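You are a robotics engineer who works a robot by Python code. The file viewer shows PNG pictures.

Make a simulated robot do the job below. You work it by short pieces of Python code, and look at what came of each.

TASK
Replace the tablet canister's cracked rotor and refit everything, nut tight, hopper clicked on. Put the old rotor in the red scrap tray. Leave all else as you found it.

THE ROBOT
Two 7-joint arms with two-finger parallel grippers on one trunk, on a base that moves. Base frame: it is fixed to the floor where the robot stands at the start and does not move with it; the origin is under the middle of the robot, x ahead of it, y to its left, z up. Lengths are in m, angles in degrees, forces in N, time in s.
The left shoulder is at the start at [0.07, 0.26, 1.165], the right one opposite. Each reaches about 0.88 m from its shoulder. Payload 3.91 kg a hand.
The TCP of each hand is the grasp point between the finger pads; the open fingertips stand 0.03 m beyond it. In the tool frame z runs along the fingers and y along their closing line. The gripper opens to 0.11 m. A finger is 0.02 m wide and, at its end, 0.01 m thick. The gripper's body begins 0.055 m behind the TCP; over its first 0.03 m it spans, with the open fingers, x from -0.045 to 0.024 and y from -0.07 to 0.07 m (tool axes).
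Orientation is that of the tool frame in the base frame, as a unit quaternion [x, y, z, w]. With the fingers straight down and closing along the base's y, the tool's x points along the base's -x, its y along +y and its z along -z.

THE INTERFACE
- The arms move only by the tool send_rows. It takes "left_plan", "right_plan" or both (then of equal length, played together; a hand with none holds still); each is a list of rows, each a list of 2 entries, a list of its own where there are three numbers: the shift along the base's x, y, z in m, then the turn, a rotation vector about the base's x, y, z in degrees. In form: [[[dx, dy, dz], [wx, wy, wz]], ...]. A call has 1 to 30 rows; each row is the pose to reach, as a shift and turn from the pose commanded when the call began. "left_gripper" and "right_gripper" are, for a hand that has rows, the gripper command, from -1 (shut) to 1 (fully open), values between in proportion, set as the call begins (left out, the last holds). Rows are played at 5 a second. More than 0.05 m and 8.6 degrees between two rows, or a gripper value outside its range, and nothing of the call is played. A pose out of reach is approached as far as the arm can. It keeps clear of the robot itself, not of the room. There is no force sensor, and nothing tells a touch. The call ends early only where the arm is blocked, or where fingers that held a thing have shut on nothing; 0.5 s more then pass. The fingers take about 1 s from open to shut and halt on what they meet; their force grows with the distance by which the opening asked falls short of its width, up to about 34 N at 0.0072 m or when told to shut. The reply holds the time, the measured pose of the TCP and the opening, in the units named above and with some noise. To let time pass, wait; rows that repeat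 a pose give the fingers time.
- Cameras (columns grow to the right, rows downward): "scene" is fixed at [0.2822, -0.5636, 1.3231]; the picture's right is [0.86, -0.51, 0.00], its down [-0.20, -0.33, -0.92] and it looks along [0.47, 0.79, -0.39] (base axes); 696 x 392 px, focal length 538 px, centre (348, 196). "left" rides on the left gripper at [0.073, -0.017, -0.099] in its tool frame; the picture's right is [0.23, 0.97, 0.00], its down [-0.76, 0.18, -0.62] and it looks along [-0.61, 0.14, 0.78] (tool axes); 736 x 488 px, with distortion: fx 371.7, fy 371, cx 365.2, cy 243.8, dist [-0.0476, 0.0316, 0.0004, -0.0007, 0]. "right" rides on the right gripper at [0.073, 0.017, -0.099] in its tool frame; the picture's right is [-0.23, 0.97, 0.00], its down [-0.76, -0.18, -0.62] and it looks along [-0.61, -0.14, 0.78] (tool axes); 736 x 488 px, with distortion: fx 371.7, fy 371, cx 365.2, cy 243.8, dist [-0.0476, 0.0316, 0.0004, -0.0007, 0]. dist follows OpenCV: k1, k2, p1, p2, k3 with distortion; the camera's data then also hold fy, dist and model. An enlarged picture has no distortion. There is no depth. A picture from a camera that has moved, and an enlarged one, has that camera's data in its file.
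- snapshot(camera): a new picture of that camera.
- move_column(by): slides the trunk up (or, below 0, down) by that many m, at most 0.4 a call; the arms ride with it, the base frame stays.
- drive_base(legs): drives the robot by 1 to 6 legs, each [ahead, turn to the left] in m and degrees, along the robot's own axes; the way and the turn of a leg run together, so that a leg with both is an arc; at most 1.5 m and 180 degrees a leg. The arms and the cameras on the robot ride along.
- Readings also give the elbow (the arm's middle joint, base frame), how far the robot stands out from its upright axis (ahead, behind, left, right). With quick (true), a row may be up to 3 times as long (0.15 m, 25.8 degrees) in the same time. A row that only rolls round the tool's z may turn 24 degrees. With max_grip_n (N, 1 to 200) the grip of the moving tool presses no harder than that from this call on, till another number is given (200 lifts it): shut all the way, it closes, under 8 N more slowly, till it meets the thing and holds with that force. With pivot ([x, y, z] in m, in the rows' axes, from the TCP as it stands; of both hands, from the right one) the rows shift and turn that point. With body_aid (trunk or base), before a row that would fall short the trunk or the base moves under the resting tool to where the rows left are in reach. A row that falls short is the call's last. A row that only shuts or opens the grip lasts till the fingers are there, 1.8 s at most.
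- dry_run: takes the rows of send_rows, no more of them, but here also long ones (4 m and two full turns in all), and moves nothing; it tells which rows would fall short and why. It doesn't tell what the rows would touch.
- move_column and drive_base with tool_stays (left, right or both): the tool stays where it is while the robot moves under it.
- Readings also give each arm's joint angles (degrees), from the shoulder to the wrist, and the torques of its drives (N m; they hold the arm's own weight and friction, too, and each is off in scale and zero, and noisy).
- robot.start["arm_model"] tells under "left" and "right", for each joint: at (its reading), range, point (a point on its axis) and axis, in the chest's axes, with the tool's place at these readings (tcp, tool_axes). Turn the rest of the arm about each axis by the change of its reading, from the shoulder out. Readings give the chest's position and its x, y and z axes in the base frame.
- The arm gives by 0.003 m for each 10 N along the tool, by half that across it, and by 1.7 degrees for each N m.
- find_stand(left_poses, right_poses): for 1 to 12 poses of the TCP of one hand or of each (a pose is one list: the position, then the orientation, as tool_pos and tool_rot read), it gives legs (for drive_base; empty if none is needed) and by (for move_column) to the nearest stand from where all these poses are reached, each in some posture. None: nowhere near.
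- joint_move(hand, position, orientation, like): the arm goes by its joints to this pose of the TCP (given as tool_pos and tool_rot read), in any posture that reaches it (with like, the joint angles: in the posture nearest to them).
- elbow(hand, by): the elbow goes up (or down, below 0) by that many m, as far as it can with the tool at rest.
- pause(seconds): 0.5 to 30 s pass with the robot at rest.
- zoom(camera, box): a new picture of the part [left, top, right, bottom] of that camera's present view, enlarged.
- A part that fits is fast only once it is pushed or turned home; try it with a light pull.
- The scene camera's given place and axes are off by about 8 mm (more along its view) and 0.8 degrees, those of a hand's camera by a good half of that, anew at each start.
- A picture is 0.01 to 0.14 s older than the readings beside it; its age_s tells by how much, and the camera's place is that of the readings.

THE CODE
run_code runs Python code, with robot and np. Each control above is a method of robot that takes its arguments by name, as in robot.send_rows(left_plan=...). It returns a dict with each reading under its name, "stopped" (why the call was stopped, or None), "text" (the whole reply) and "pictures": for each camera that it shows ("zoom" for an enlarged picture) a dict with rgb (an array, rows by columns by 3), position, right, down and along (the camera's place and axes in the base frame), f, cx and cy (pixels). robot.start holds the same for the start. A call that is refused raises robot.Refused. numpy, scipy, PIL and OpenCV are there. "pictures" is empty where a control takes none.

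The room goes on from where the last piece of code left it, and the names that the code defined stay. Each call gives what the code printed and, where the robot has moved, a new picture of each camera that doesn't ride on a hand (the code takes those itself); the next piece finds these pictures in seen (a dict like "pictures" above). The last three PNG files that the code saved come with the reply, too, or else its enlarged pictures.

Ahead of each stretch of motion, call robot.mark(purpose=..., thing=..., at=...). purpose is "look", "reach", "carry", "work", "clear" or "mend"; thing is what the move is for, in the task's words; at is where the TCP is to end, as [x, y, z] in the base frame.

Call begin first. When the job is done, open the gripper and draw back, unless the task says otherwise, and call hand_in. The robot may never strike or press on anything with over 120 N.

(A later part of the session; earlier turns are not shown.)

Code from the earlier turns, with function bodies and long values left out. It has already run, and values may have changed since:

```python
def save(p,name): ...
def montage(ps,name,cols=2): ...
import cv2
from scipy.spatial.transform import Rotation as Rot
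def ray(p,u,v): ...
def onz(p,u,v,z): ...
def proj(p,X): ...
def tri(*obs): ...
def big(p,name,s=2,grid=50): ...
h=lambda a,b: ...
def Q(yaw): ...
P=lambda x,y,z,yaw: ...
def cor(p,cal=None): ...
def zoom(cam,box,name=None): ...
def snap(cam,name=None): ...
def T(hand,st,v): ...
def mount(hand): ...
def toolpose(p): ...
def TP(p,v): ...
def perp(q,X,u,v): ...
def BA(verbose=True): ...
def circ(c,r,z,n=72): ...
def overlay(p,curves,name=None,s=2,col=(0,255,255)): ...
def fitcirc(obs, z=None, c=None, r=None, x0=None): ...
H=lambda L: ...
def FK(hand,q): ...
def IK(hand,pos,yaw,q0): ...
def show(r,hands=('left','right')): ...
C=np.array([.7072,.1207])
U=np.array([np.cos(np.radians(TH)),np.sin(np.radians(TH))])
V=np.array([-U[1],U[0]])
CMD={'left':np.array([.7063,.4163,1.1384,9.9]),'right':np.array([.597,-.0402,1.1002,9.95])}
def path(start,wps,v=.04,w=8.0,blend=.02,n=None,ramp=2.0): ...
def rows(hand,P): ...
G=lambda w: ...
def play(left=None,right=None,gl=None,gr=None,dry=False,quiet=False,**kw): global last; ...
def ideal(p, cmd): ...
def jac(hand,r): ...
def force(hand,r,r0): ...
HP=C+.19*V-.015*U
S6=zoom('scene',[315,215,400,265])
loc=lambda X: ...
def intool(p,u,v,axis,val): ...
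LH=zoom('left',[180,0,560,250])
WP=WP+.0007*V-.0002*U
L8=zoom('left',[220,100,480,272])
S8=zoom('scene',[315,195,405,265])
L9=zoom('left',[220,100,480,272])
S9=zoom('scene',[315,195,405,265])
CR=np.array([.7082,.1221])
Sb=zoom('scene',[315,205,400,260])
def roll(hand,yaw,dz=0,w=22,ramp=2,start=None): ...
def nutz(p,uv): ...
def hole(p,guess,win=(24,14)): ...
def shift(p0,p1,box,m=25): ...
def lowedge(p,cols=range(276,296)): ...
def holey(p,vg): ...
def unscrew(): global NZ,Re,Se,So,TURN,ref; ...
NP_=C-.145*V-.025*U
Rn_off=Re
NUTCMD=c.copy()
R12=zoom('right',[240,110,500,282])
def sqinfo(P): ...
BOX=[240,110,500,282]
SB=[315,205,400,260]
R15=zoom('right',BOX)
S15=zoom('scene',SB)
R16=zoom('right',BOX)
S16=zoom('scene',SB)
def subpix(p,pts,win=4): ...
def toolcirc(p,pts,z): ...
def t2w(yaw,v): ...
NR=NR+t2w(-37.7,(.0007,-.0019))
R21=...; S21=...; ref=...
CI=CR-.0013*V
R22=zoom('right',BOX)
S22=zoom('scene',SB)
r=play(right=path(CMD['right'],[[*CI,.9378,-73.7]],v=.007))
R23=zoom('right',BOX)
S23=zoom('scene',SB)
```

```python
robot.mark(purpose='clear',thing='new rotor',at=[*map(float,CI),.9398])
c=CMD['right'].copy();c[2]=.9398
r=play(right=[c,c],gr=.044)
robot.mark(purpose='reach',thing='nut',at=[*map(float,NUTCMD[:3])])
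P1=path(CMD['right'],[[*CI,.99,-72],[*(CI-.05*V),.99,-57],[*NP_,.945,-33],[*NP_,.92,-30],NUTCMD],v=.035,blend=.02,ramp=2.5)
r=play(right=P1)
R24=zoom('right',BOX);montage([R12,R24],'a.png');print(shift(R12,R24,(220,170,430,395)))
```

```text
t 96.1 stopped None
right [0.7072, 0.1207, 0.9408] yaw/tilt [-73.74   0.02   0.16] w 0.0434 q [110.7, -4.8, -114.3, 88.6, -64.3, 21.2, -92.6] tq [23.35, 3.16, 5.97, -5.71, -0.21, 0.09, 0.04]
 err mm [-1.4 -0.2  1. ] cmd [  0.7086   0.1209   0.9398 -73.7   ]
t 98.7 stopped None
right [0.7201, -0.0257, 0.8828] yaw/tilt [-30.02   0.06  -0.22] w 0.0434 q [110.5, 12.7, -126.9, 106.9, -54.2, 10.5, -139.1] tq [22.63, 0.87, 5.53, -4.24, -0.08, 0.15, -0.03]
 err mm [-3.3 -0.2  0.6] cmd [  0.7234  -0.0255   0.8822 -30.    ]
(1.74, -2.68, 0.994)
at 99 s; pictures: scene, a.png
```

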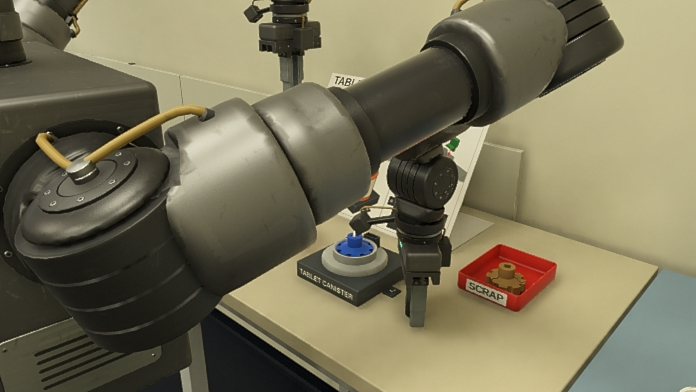

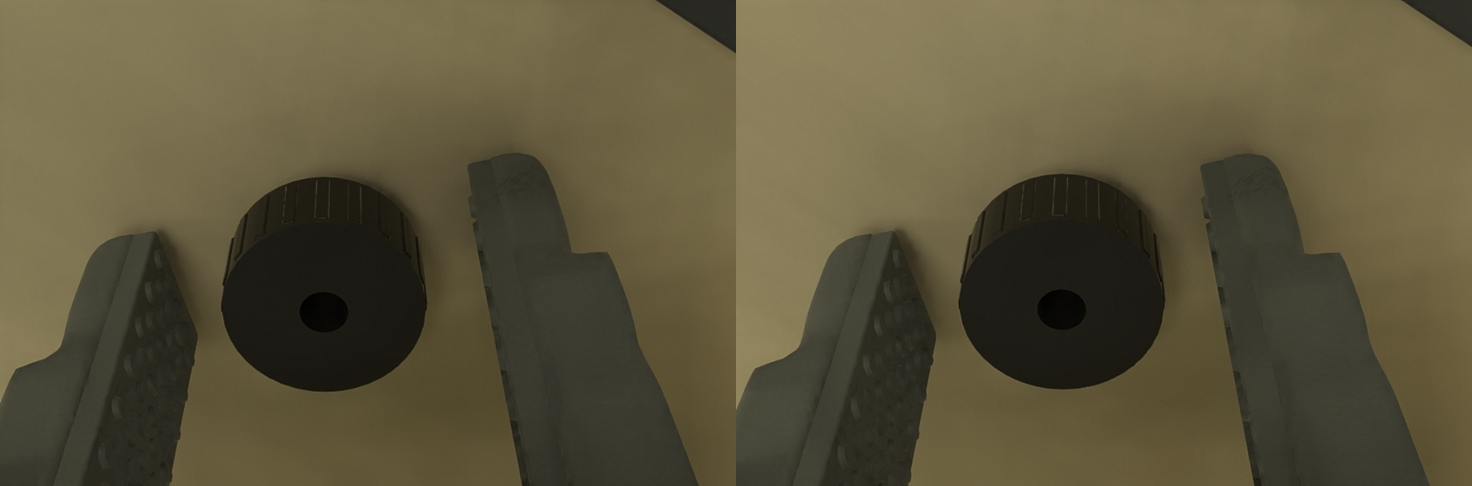

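```python
r=play(right=[CMD['right']],gr=0)
R25=zoom('right',BOX)
if .024<r['right_width']<.029:
    robot.mark(purpose='carry',thing='nut',at=[*map(float,CR),.975])
    P1=path(CMD['right'],[[*NP_,.96,-24],[*(CR-.05*V),.995,-4],[*CR,.995,4],[*CR,.975,4]],v=.035,blend=.02,ramp=2.5)
    r=play(right=P1);ref=r
    R26=zoom('right',BOX);S26=zoom('scene',SB)
    montage([Rn_off,R26,Se,S26],'a.png')
```

```text
t 99.6 stopped None
right [0.7205, -0.0255, 0.8828] yaw/tilt [-29.91  -0.14   0.08] w 0.0263 q [110.5, 12.9, -126.8, 107.1, -54.1, 10.3, -139.2] tq [23.22, -0.1, 4.96, -4.01, -0.25, 0.21, 0.19]
 err mm [-2.9  0.   0.6] cmd [  0.7234  -0.0255   0.8822 -30.    ]
t 102.0 stopped None
right [0.7065, 0.122, 0.9757] yaw/tilt [ 3.9  -0.11  0.23] w 0.0263 q [119.9, -6.8, -121.7, 90.7, -54.0, 29.0, -165.4] tq [22.63, 4.44, 5.47, -6.51, -0.07, 0.1, 0.06]
 err mm [-1.7 -0.1  0.7] cmd [0.7082 0.1221 0.975  4.    ]
at 102 s; pictures: scene, a.png
```

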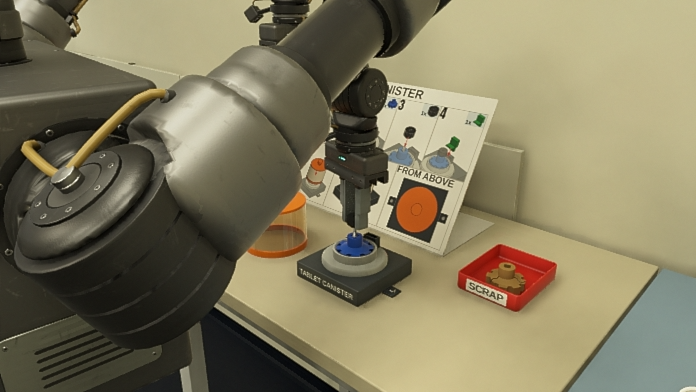

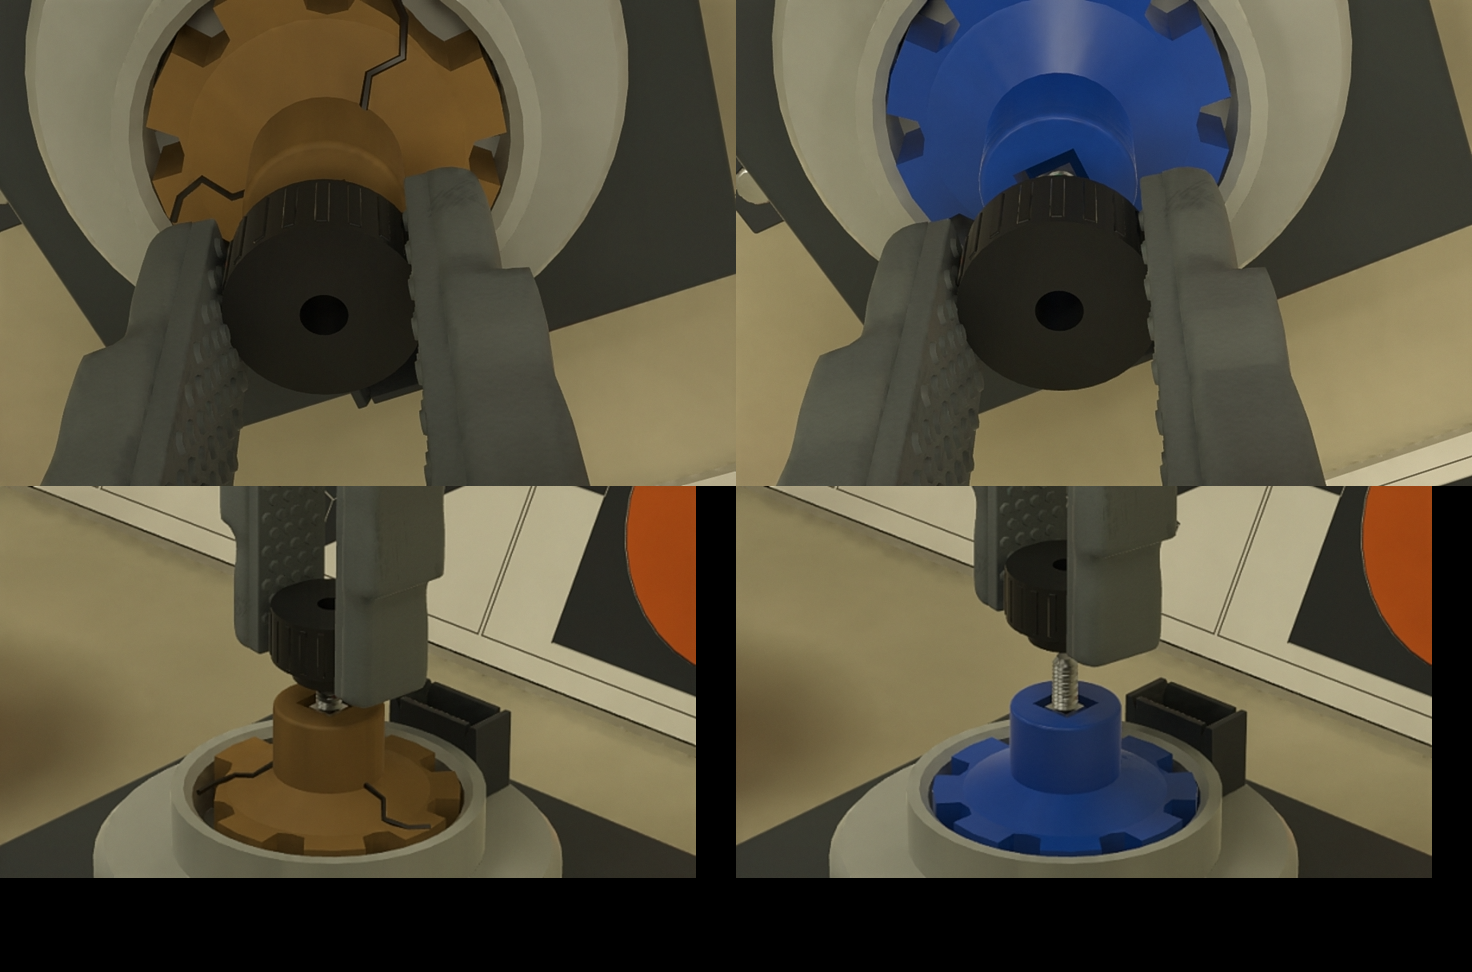

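```python
print(nutz(S26,(329,holey(S26,79))))
robot.mark(purpose='work',thing='nut',at=[*map(float,CR),.9612])
r=play(right=path(CMD['right'],[[*CR,.9612,4]],v=.0035));print(force('right',r,ref))
R27=zoom('right',BOX);S27=zoom('scene',SB)
montage([R26,R27,S26,S27],'a.png');print(nutz(S27,(329,holey(S27,126))),shift(R26,R27,(250,185,400,385)))
```

```text
[0.7069 0.1209 0.9609]
t 103.3 stopped None
right [0.7063, 0.121, 0.9641] yaw/tilt [ 3.9  -0.11  0.23] w 0.0263 q [118.6, -7.0, -122.2, 90.8, -53.5, 27.7, -165.2] tq [20.19, 3.09, 3.82, -6.76, 0.0, -0.06, 0.04]
 err mm [-1.9 -1.1  2.9] cmd [0.7082 0.1221 0.9612 4.    ]
[ 2.3  1.7 -7.5]
[0.707  0.1208 0.9481] (-0.32, -0.87, 0.543)
at 103 s; pictures: scene, a.png
```

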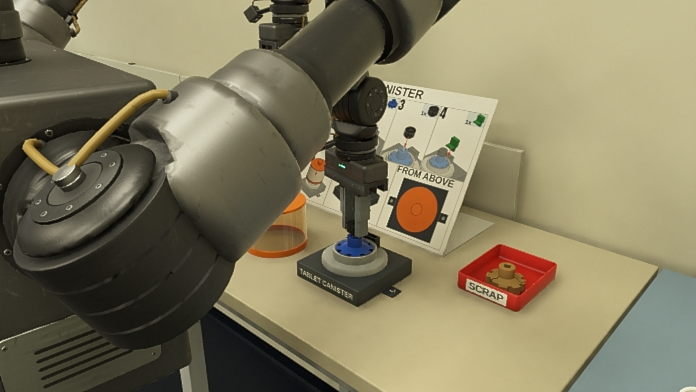

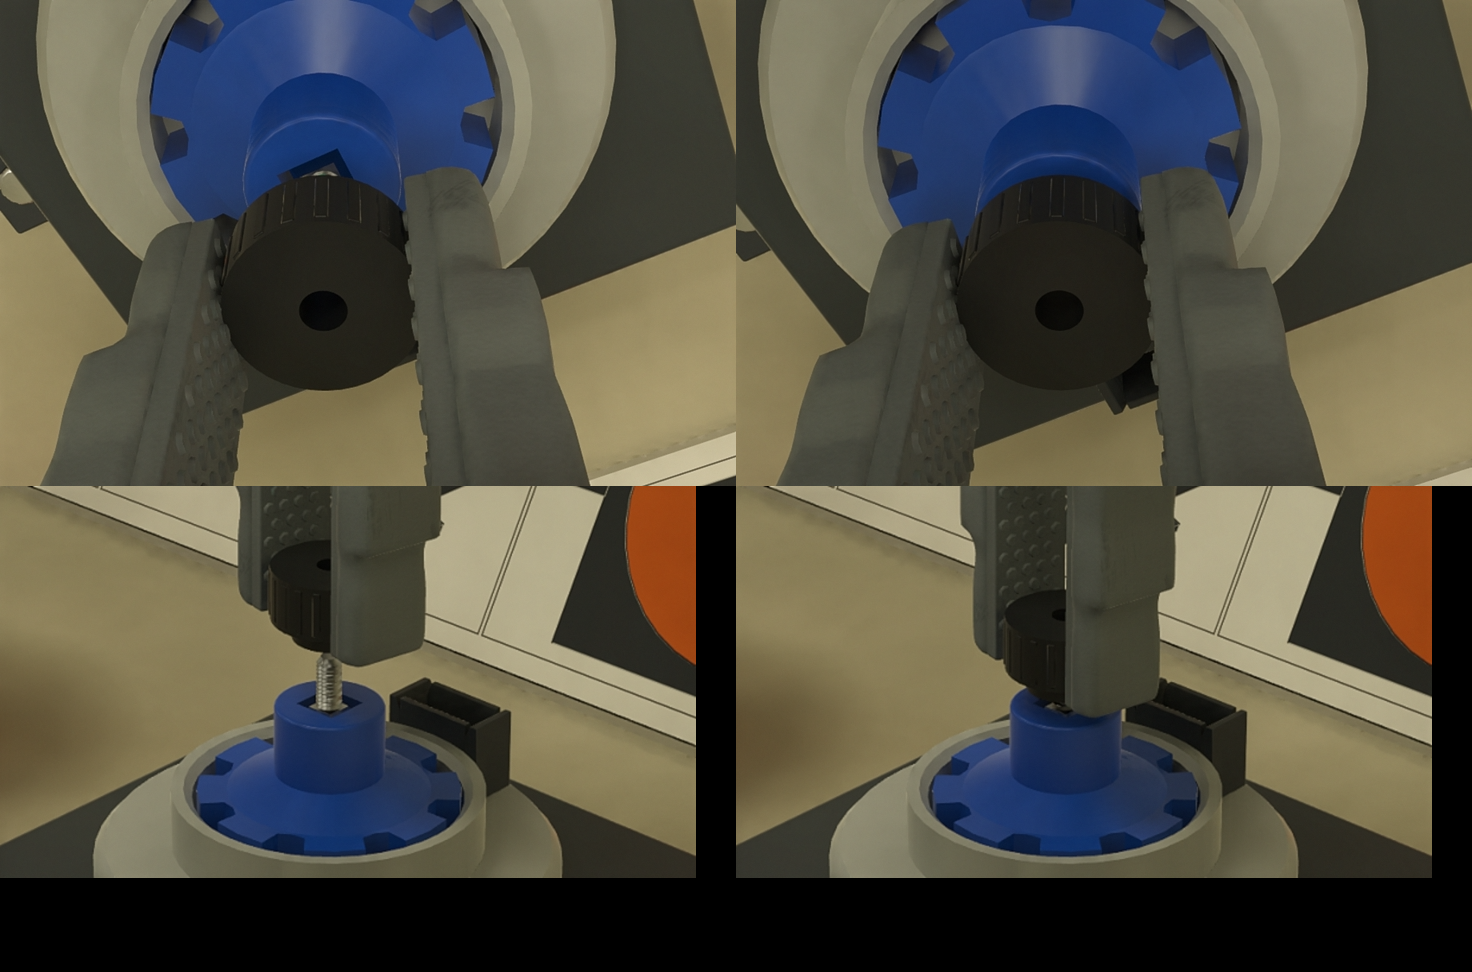

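```python
robot.mark(purpose='work',thing='nut',at=[*map(float,CR),.9606])
r=play(right=roll('right',-332,dz=-.0006,w=22,ramp=3));print(force('right',r,ref))
R28=zoom('right',BOX);S28=zoom('scene',SB)
montage([R27,R28,S27,S28],'a.png');print(nutz(S28,(329,holey(S28,131))))
```

```text
t 107.6 stopped None
right [0.7061, 0.1216, 0.9615] yaw/tilt [27.88  0.19 -0.17] w 0.0263 q [108.8, -3.8, -106.5, 86.5, -73.5, 20.0, 162.5] tq [20.84, 1.76, 5.93, -4.95, -0.09, 0.07, 0.04]
 err mm [-2.1 -0.5  0.9] cmd [   0.7082    0.1221    0.9606 -332.    ]
[-4.2  1.5 -2.7]
[0.707  0.1208 0.9472]
at 108 s; pictures: scene, a.png
```

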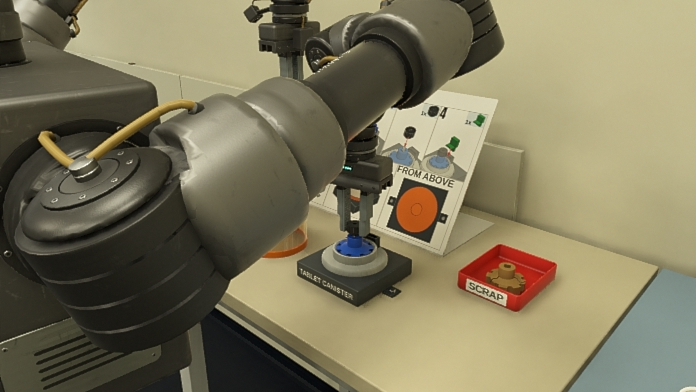

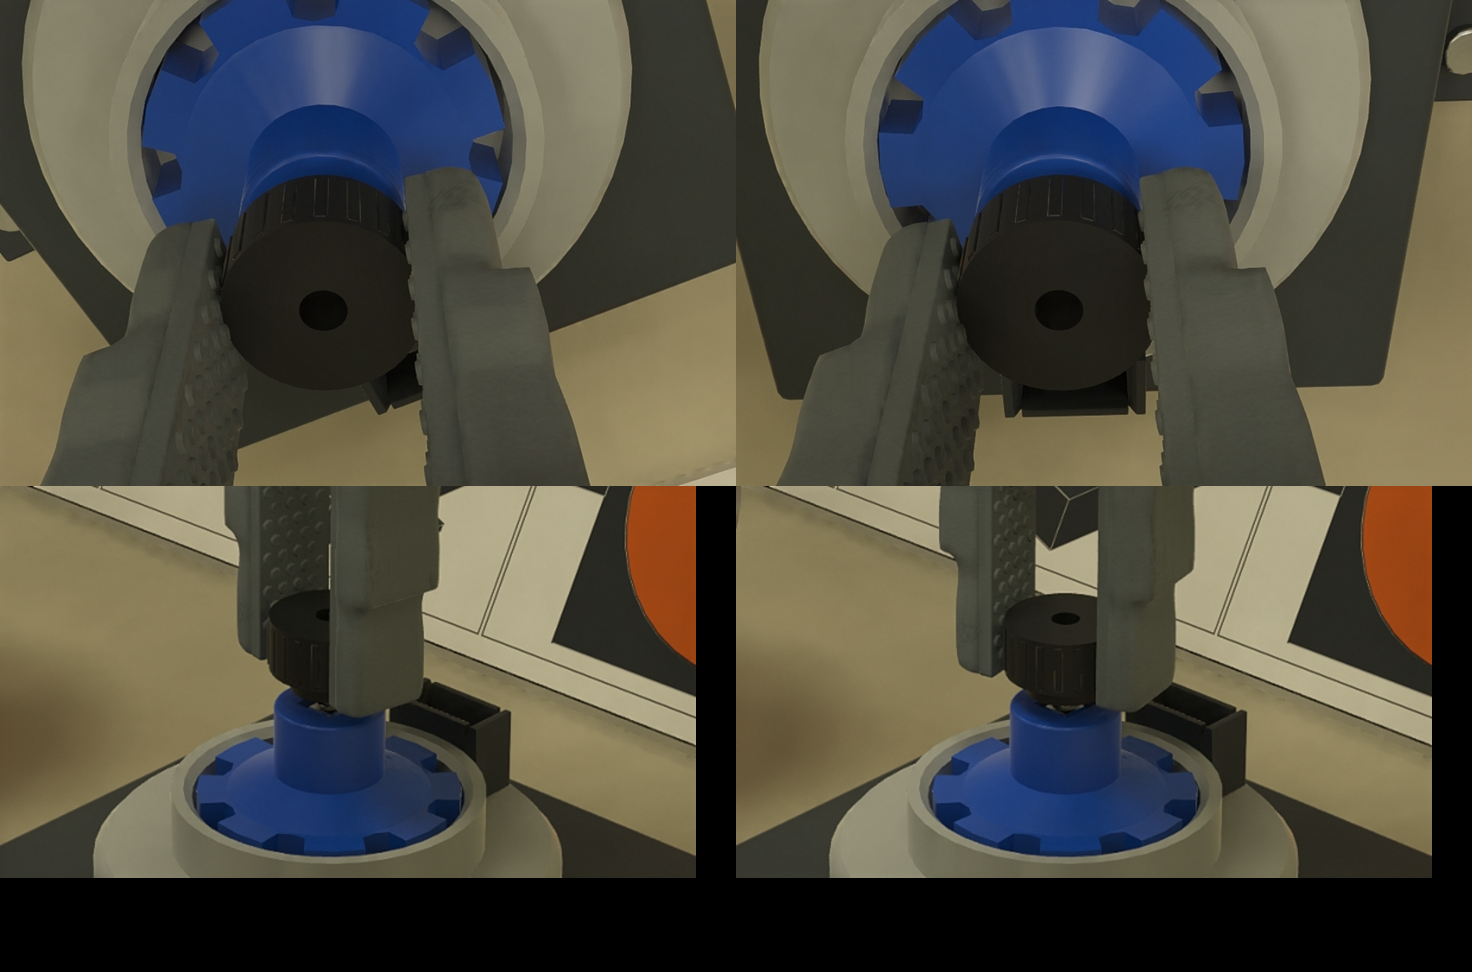

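```python
NH=.9472;TURN=336
def rewind(yaw=4):
    global ref,Rg
    z=.9585+NH-.9441
    r=play(right=np.r_[[CMD['right']],roll('right',yaw,dz=z-CMD['right'][2],w=23)],gr=.042,quiet=True);ref=r
    if r['stopped']:return False
    r=play(right=[CMD['right']],gr=0,quiet=True);Rg=zoom('right',BOX)
    return not r['stopped']
for k in range(3):
    robot.mark(purpose='work',thing='nut',at=[*map(float,CR),float(.9585+NH-.9441-.0012)])
    if not rewind():break
    r=play(right=roll('right',-332,dz=-.0012,w=23));TURN+=336
    R29=zoom('right',BOX);S29=zoom('scene',SB);z=nutz(S29,(329,holey(S29,144.3-(NH-.0009-.9441)*3900)))[2];print(TURN,z)
    ok=abs(NH-z-.00093)<.0003 and not r['stopped'];NH=z
    if not ok:break
montage([Rg,R29,Sb,S29],'a.png');print('orig',nutz(Sb,(329,holey(Sb,144))))
```

```text
t 116.9 stopped None
right [0.707, 0.1214, 0.9625] yaw/tilt [27.88  0.25  0.06] w 0.0268 q [109.9, -3.9, -108.4, 87.2, -71.1, 20.9, 163.4] tq [22.94, 1.97, 5.56, -5.95, -0.17, -0.09, -0.1]
 err mm [-1.2 -0.7  2.1] cmd [   0.7082    0.1221    0.9604 -332.    ]
672 0.9462541571919745
t 125.7 stopped None
right [0.7059, 0.1213, 0.9617] yaw/tilt [28.13  0.   -0.  ] w 0.0268 q [109.2, -3.7, -107.3, 87.0, -72.5, 20.1, 162.8] tq [22.68, 3.22, 6.58, -5.0, -0.07, 0.02, -0.03]
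 err mm [-2.3 -0.8  2.2] cmd [   0.7082    0.1221    0.9595 -332.    ]
1008 0.9453327812405823
t 134.8 stopped None
right [0.7073, 0.1215, 0.9606] yaw/tilt [27.88  0.11 -0.03] w 0.0267 q [108.9, -3.6, -107.1, 86.9, -72.6, 19.8, 163.0] tq [22.48, 2.71, 6.8, -4.99, 0.08, 0.11, 0.05]
 err mm [-0.9 -0.6  2.1] cmd [   0.7082    0.1221    0.9585 -332.    ]
1344 0.9443984133958028
orig [0.707  0.1208 0.9441]
at 135 s; pictures: scene, a.png
```

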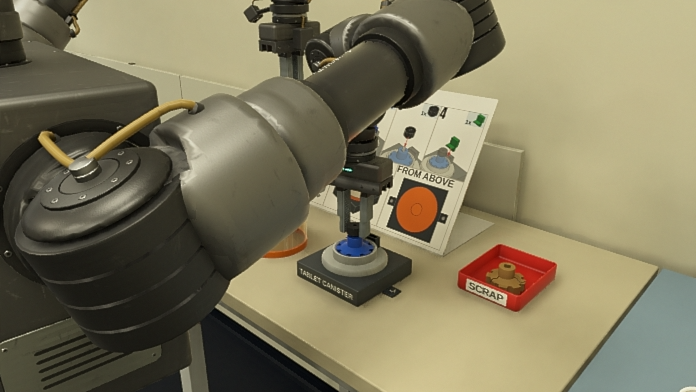

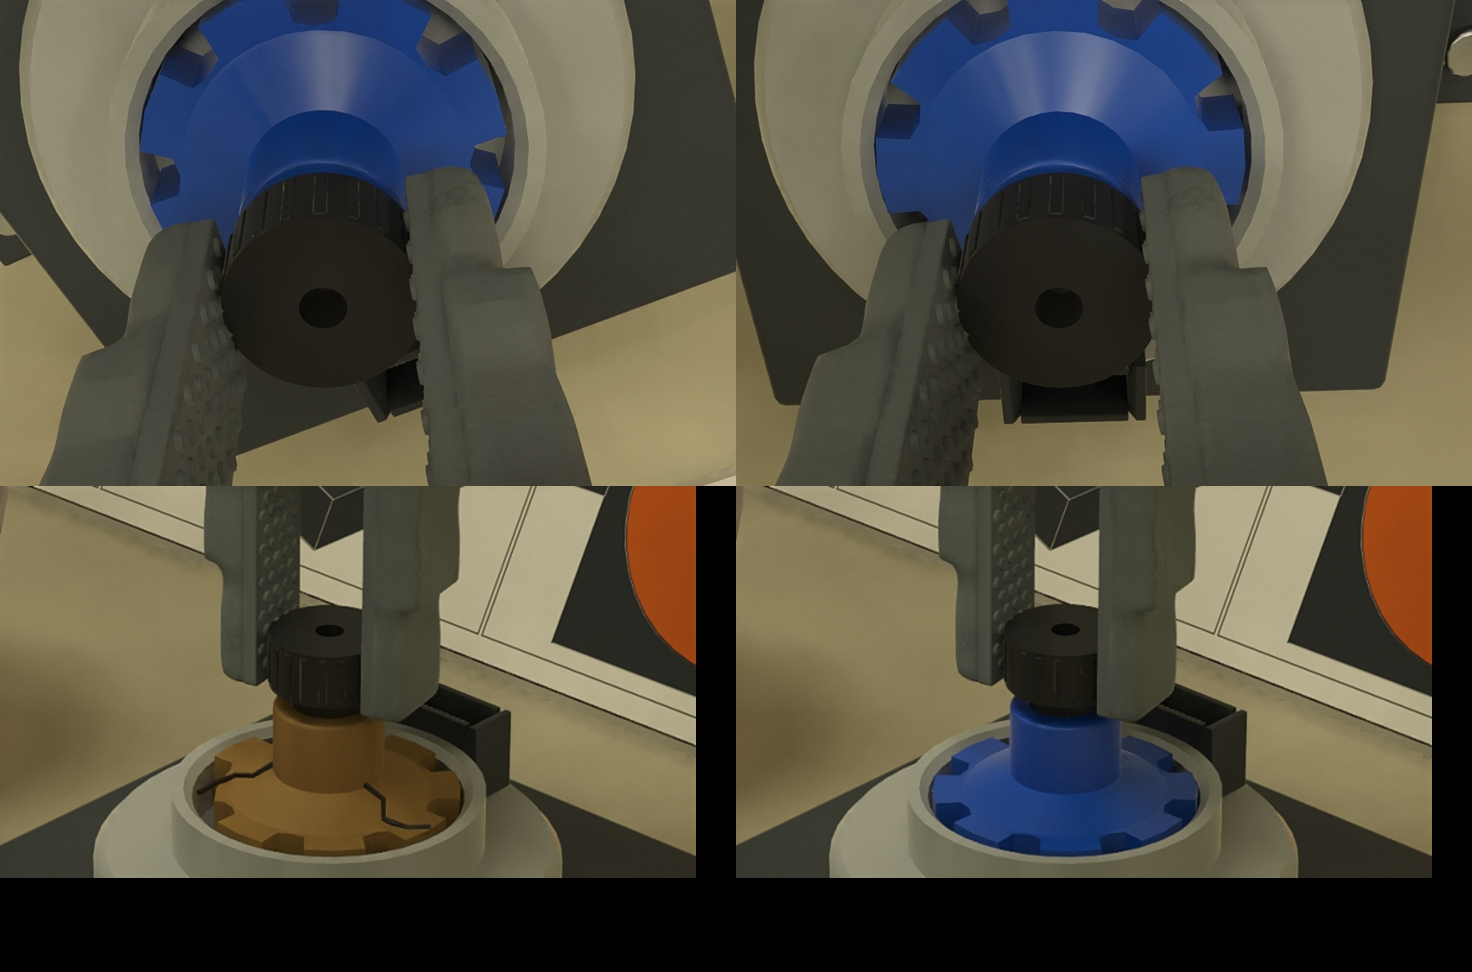

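```python
robot.mark(purpose='work',thing='nut',at=[*map(float,CR),.9584])
rewind(-120)
def yawerr(r,hand='right'):
    y=(Rot.from_quat(r[hand+'_tool_rot'])*Rot.from_quat([0,1,0,0]).inv()).as_euler('zyx',degrees=True)[0];return round(float((y-CMD[hand][3]+180)%360-180),2)
def strip(p): return cv2.resize(np.clip(p['rgb'][160:250,200:450]*3.0,0,255).astype('uint8'),None,fx=2,fy=2)
ST=[strip(Rg)]
def step(d,w=20,dz=0):
    global TURN,Rl
    r=play(right=roll('right',CMD['right'][3]-d,dz=dz,w=w,ramp=1 if d<30 else 2),quiet=True);TURN+=d
    Rl=zoom('right',BOX);ST.append(strip(Rl));print(TURN,'yawerr',yawerr(r),'tq',r['right_joint torques'][4:],'w',r['right_width'],r['stopped']);return r
r=step(90,dz=-.0003)
for k in range(4):
    if abs(r['right_joint torques'][6])>.22 or r['stopped']:break
    r=step(15,w=8)
montage(ST,'a.png',cols=1)
```

```text
1434 yawerr 0.2 tq [0.07, 0.24, 0.33] w 0.0265 None
at 141 s; pictures: scene, a.png
```

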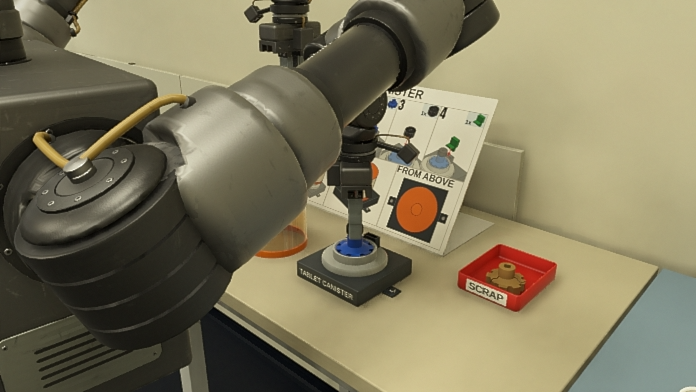

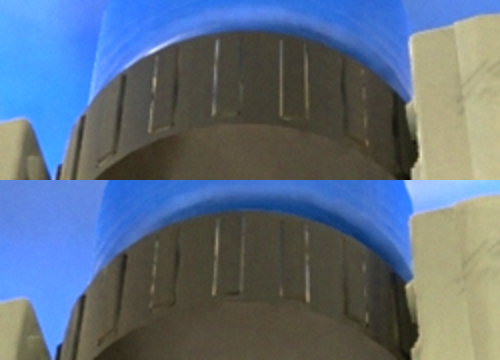

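```python
r=step(10,w=5)
montage(ST,'a.png',cols=1)
```

```text
1444 yawerr 0.85 tq [0.06, 0.34, 0.62] w 0.0267 None
at 142 s; pictures: scene, a.png
```

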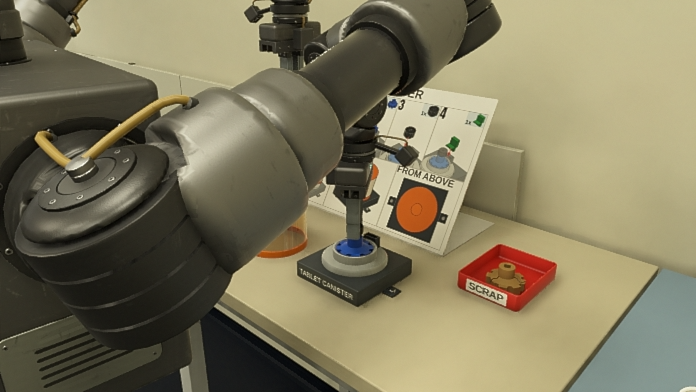

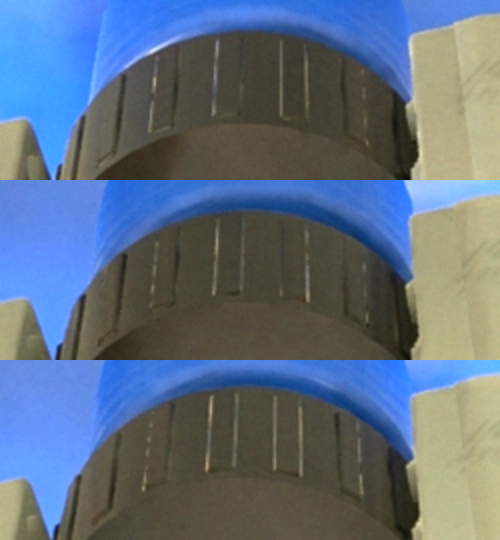

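```python
r=step(7,w=4)
montage(ST,'a.png',cols=1)
```

```text
1451 yawerr 0.69 tq [-0.32, 0.05, 0.36] w 0.0266 None
at 143 s; pictures: scene, a.png
```

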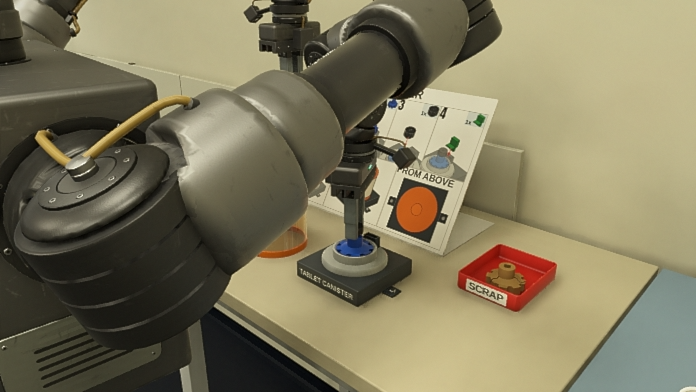

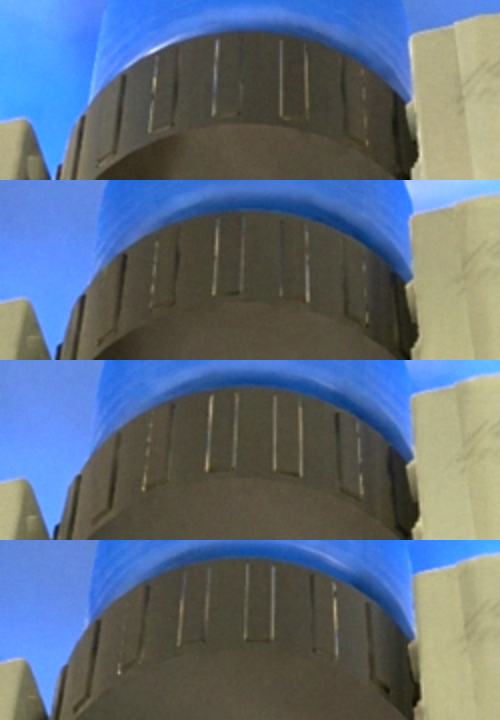

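```python
RP=C-.23*V-.01*U;yr=CMD['right'][3]
robot.mark(purpose='clear',thing='nut',at=[*map(float,RP),1.14])
r=play(right=[CMD['right']],gr=.05)
S30=zoom('scene',SB)
PR=path(CMD['right'],[[*CR,1.015,yr],[*RP,1.14,yr]],v=.04,blend=.03)
PL=np.r_[[CMD['left']]*5,path(CMD['left'],[[*WP,1.01,-74],[*WP,.975,-74]],v=.035,blend=.03,ramp=2.5)]
d=play(left=PL,right=PR,dry=True)
if 'every row is in reach' in d['text']:
    robot.mark(purpose='carry',thing='green wiper',at=[*map(float,WP),.975])
    r=play(left=PL,right=PR);ref=r
    L31=zoom('left',[220,100,480,272]);S31=zoom('scene',[315,195,405,265]);S31n=zoom('scene',SB)
    montage([L9,L31,S9,S31],'a.png')
    print('wiper in hand',shift(L9,L31,(260,125,460,260)),'socket',shift(L9,L31,(365,26,470,110)),'scene wiper',shift(S9,S31,(380,145,460,200)),'nut',nutz(S31n,(329,holey(S31n,144))))
```

```text
t 144.5 stopped None
right [0.7056, 0.1219, 0.9598] yaw/tilt [133.23   0.09  -0.21] w 0.0498 q [110.6, -4.3, -110.1, 87.5, -69.4, 21.6, 58.8] tq [22.69, 2.83, 5.58, -5.54, -0.27, 0.13, 0.02]
 err mm [-2.6 -0.2  1.3] cmd [   0.7082    0.1221    0.9585 -227.    ]
17 every row is in reach
t 148.3 stopped None
left [0.7501, 0.1334, 0.977] yaw/tilt [-73.9    0.02   0.16] w 0.0109 q [116.3, -2.7, -120.9, 83.4, -60.9, 29.6, 92.6] tq [24.02, 5.49, 8.13, -4.31, 0.15, 0.2, -0.13]
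right [0.7588, -0.1043, 1.1409] yaw/tilt [133.23   0.09  -0.21] w 0.0498 q [137.8, 21.8, -123.3, 97.3, -72.8, 41.7, 35.4] tq [19.56, -1.47, 4.66, -7.65, -0.21, 0.09, 0.03]
 err mm [ 0.7 -0.7  2. ] cmd [  0.7494   0.1341   0.975  -74.    ]
 err mm [-2.6 -1.2  0.9] cmd [   0.7614   -0.1031    1.14   -227.    ]
wiper in hand (-4.39, -0.69, 0.868) socket (-4.55, -3.92, 0.987) scene wiper (2.02, -4.25, 0.95) nut [0.707  0.1208 0.9441]
at 148 s; pictures: scene, a.png
```

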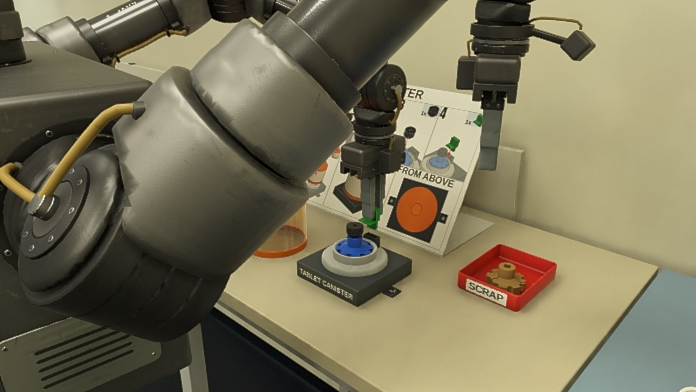

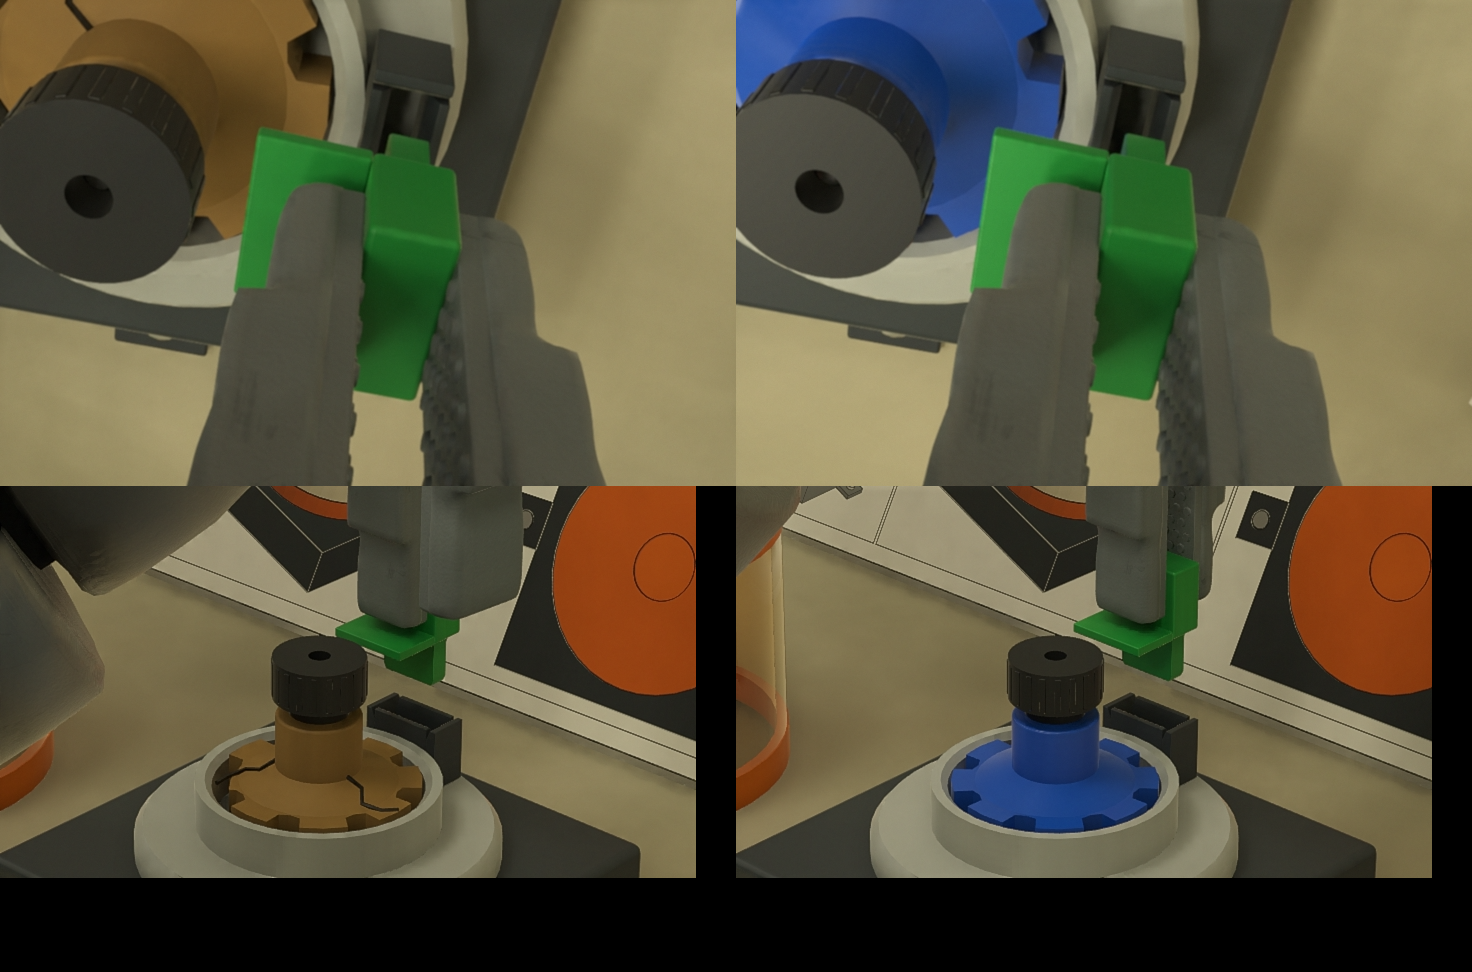

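```python
WI=WP-.0006*U
robot.mark(purpose='work',thing='green wiper',at=[*map(float,WI),.942])
r=play(left=path(CMD['left'],[[*WI,.964,-74],[*WI,.942,-74]],v=.005,blend=0));print(force('left',r,ref))
L32=zoom('left',[220,100,480,272]);S32=zoom('scene',[315,195,405,265])
montage([L8,L32,S8,S32],'a.png');print(shift(S8,S32,(365,225,435,262)),shift(L8,L32,(365,85,470,150)))
```

```text
t 150.3 stopped None
left [0.7479, 0.1328, 0.9462] yaw/tilt [-73.9   -0.05   0.25] w 0.0109 q [113.5, -3.3, -122.8, 83.6, -58.5, 26.9, 93.6] tq [21.38, 3.84, 6.86, -3.71, 0.27, 0.18, -0.12]
 err mm [-0.9 -1.1  4.2] cmd [  0.7488   0.1339   0.942  -74.    ]
[ 0.5 -1.1 -6.3]
(0.15, 0.79, 0.936) (2.22, -1.95, 0.998)
at 150 s; pictures: scene, a.png
```

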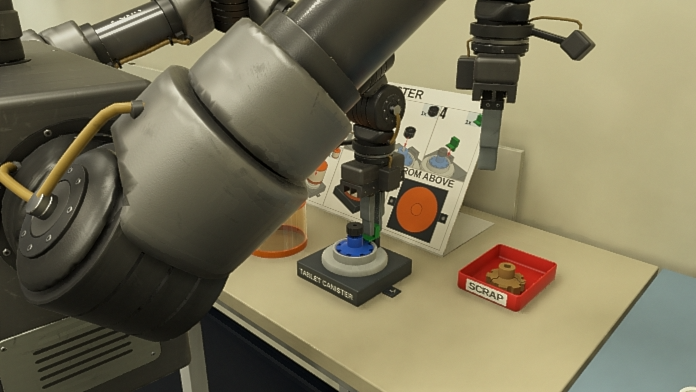

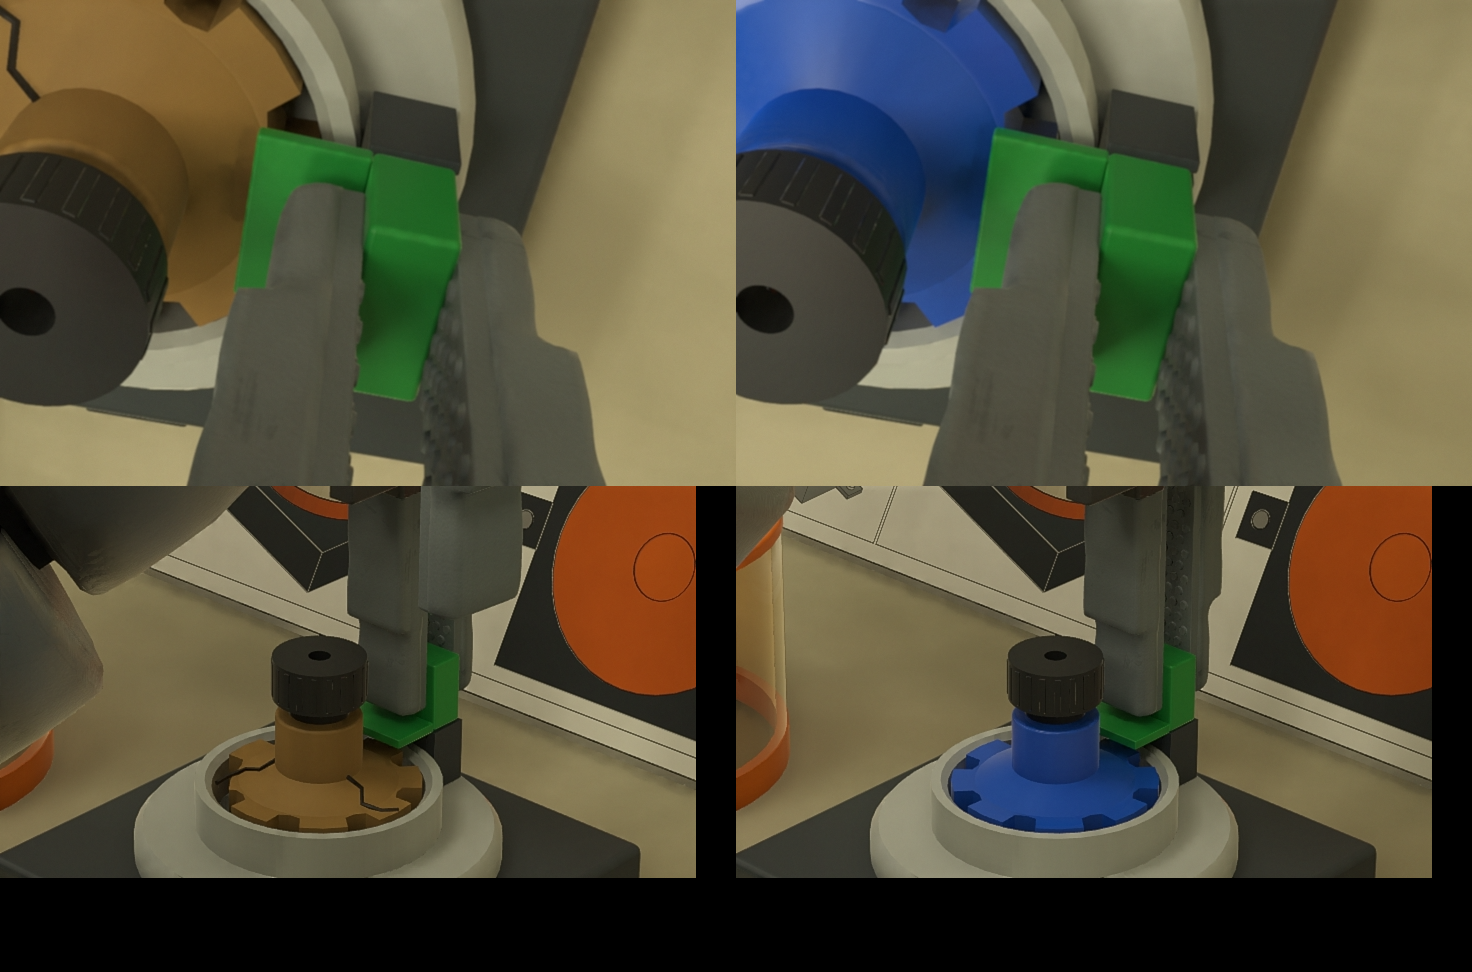

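```python
robot.mark(purpose='work',thing='green wiper',at=[*map(float,WI),.9462])
r=play(left=[[*WI,.9445,-74],[*WI,.9462,-74]]);print(force('left',r,ref))
L33=zoom('left',[220,100,480,272]);S33=zoom('scene',[315,195,405,265])
montage([L32,L33,S32,S33],'a.png');print(shift(S32,S33,(425,158,462,215)),shift(S32,S33,(370,228,430,262)),shift(L32,L33,(365,85,470,150)))
```

```text
t 151.1 stopped None
left [0.7483, 0.1329, 0.9467] yaw/tilt [-73.9    0.02   0.16] w 0.0109 q [113.6, -3.1, -122.6, 83.8, -58.6, 26.9, 93.6] tq [25.07, 5.03, 8.33, -4.22, 0.18, 0.28, -0.13]
 err mm [-0.5 -1.   0.5] cmd [  0.7488   0.1339   0.9462 -74.    ]
[-0.9 -0.3  2.1]
(0.65, -1.06, 0.96) (0.44, -1.26, 0.947) (-2.16, -1.66, 0.997)
at 151 s; pictures: scene, a.png
```

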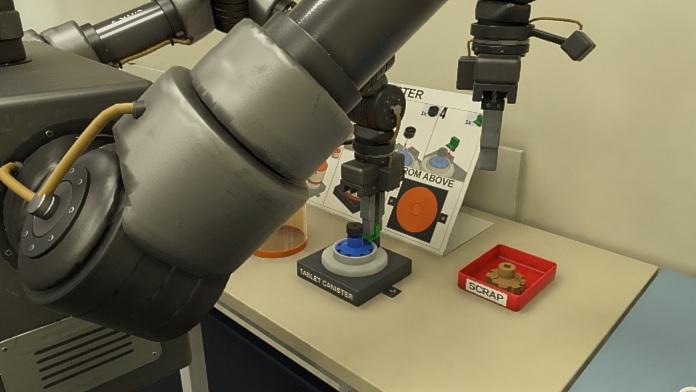

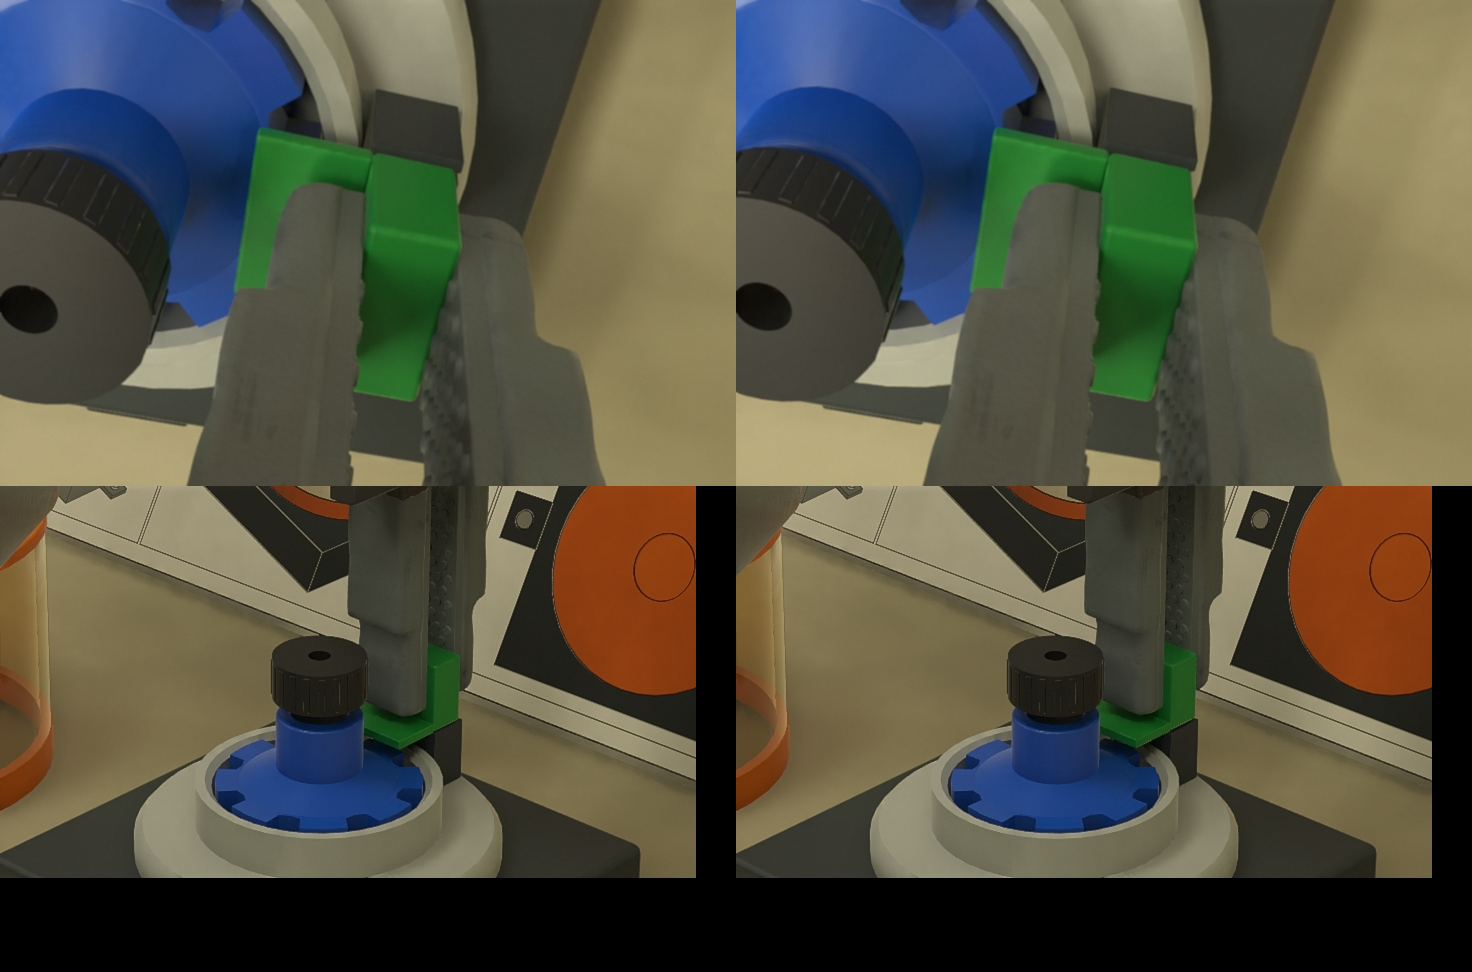

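```python
robot.mark(purpose='clear',thing='green wiper',at=[*map(float,WI),.99])
c=np.r_[WI,.9448,-74]
r=play(left=np.r_[[c]*3,path(c,[[*WI,.99,-74]],v=.025)],gl=.024)
S34=zoom('scene',[315,215,400,265]);print('wiper vs start',shift(S6,S34,(395,40,528,190)))
robot.mark(purpose='reach',thing='hopper',at=[*map(float,HP),.973])
r=play(left=path(CMD['left'],[[*(WI+.04*V),1.02,-74],[*(HP-.02*V),1.02,-74],[*HP,1.008,-74]],v=.04,blend=.03),gl=.048)
L34=zoom('left',[180,0,560,250]);montage([LH,L34,S6,S34],'a.png');print(shift(LH,L34,(100,30,620,300)))
```

```text
t 152.8 stopped None
left [0.7482, 0.1325, 0.9921] yaw/tilt [-73.9    0.02   0.16] w 0.0238 q [117.8, -2.6, -120.5, 83.5, -61.4, 31.1, 92.5] tq [24.43, 5.1, 7.98, -5.03, 0.01, 0.35, -0.19]
 err mm [-0.6 -1.4  2.1] cmd [  0.7488   0.1339   0.99   -74.    ]
wiper vs start (0.03, 0.47, 0.984)
t 154.8 stopped None
left [0.6391, 0.297, 1.0089] yaw/tilt [-73.9    0.02   0.16] w 0.048 q [126.9, 26.0, -123.0, 118.0, -61.5, 22.1, 94.0] tq [20.6, -0.59, 8.28, -4.09, -0.04, 0.32, -0.22]
 err mm [-1.  -2.1  0.9] cmd [  0.6401   0.2991   1.008  -74.    ]
(4.96, -1.83, 0.997)
at 155 s; pictures: scene, a.png
```

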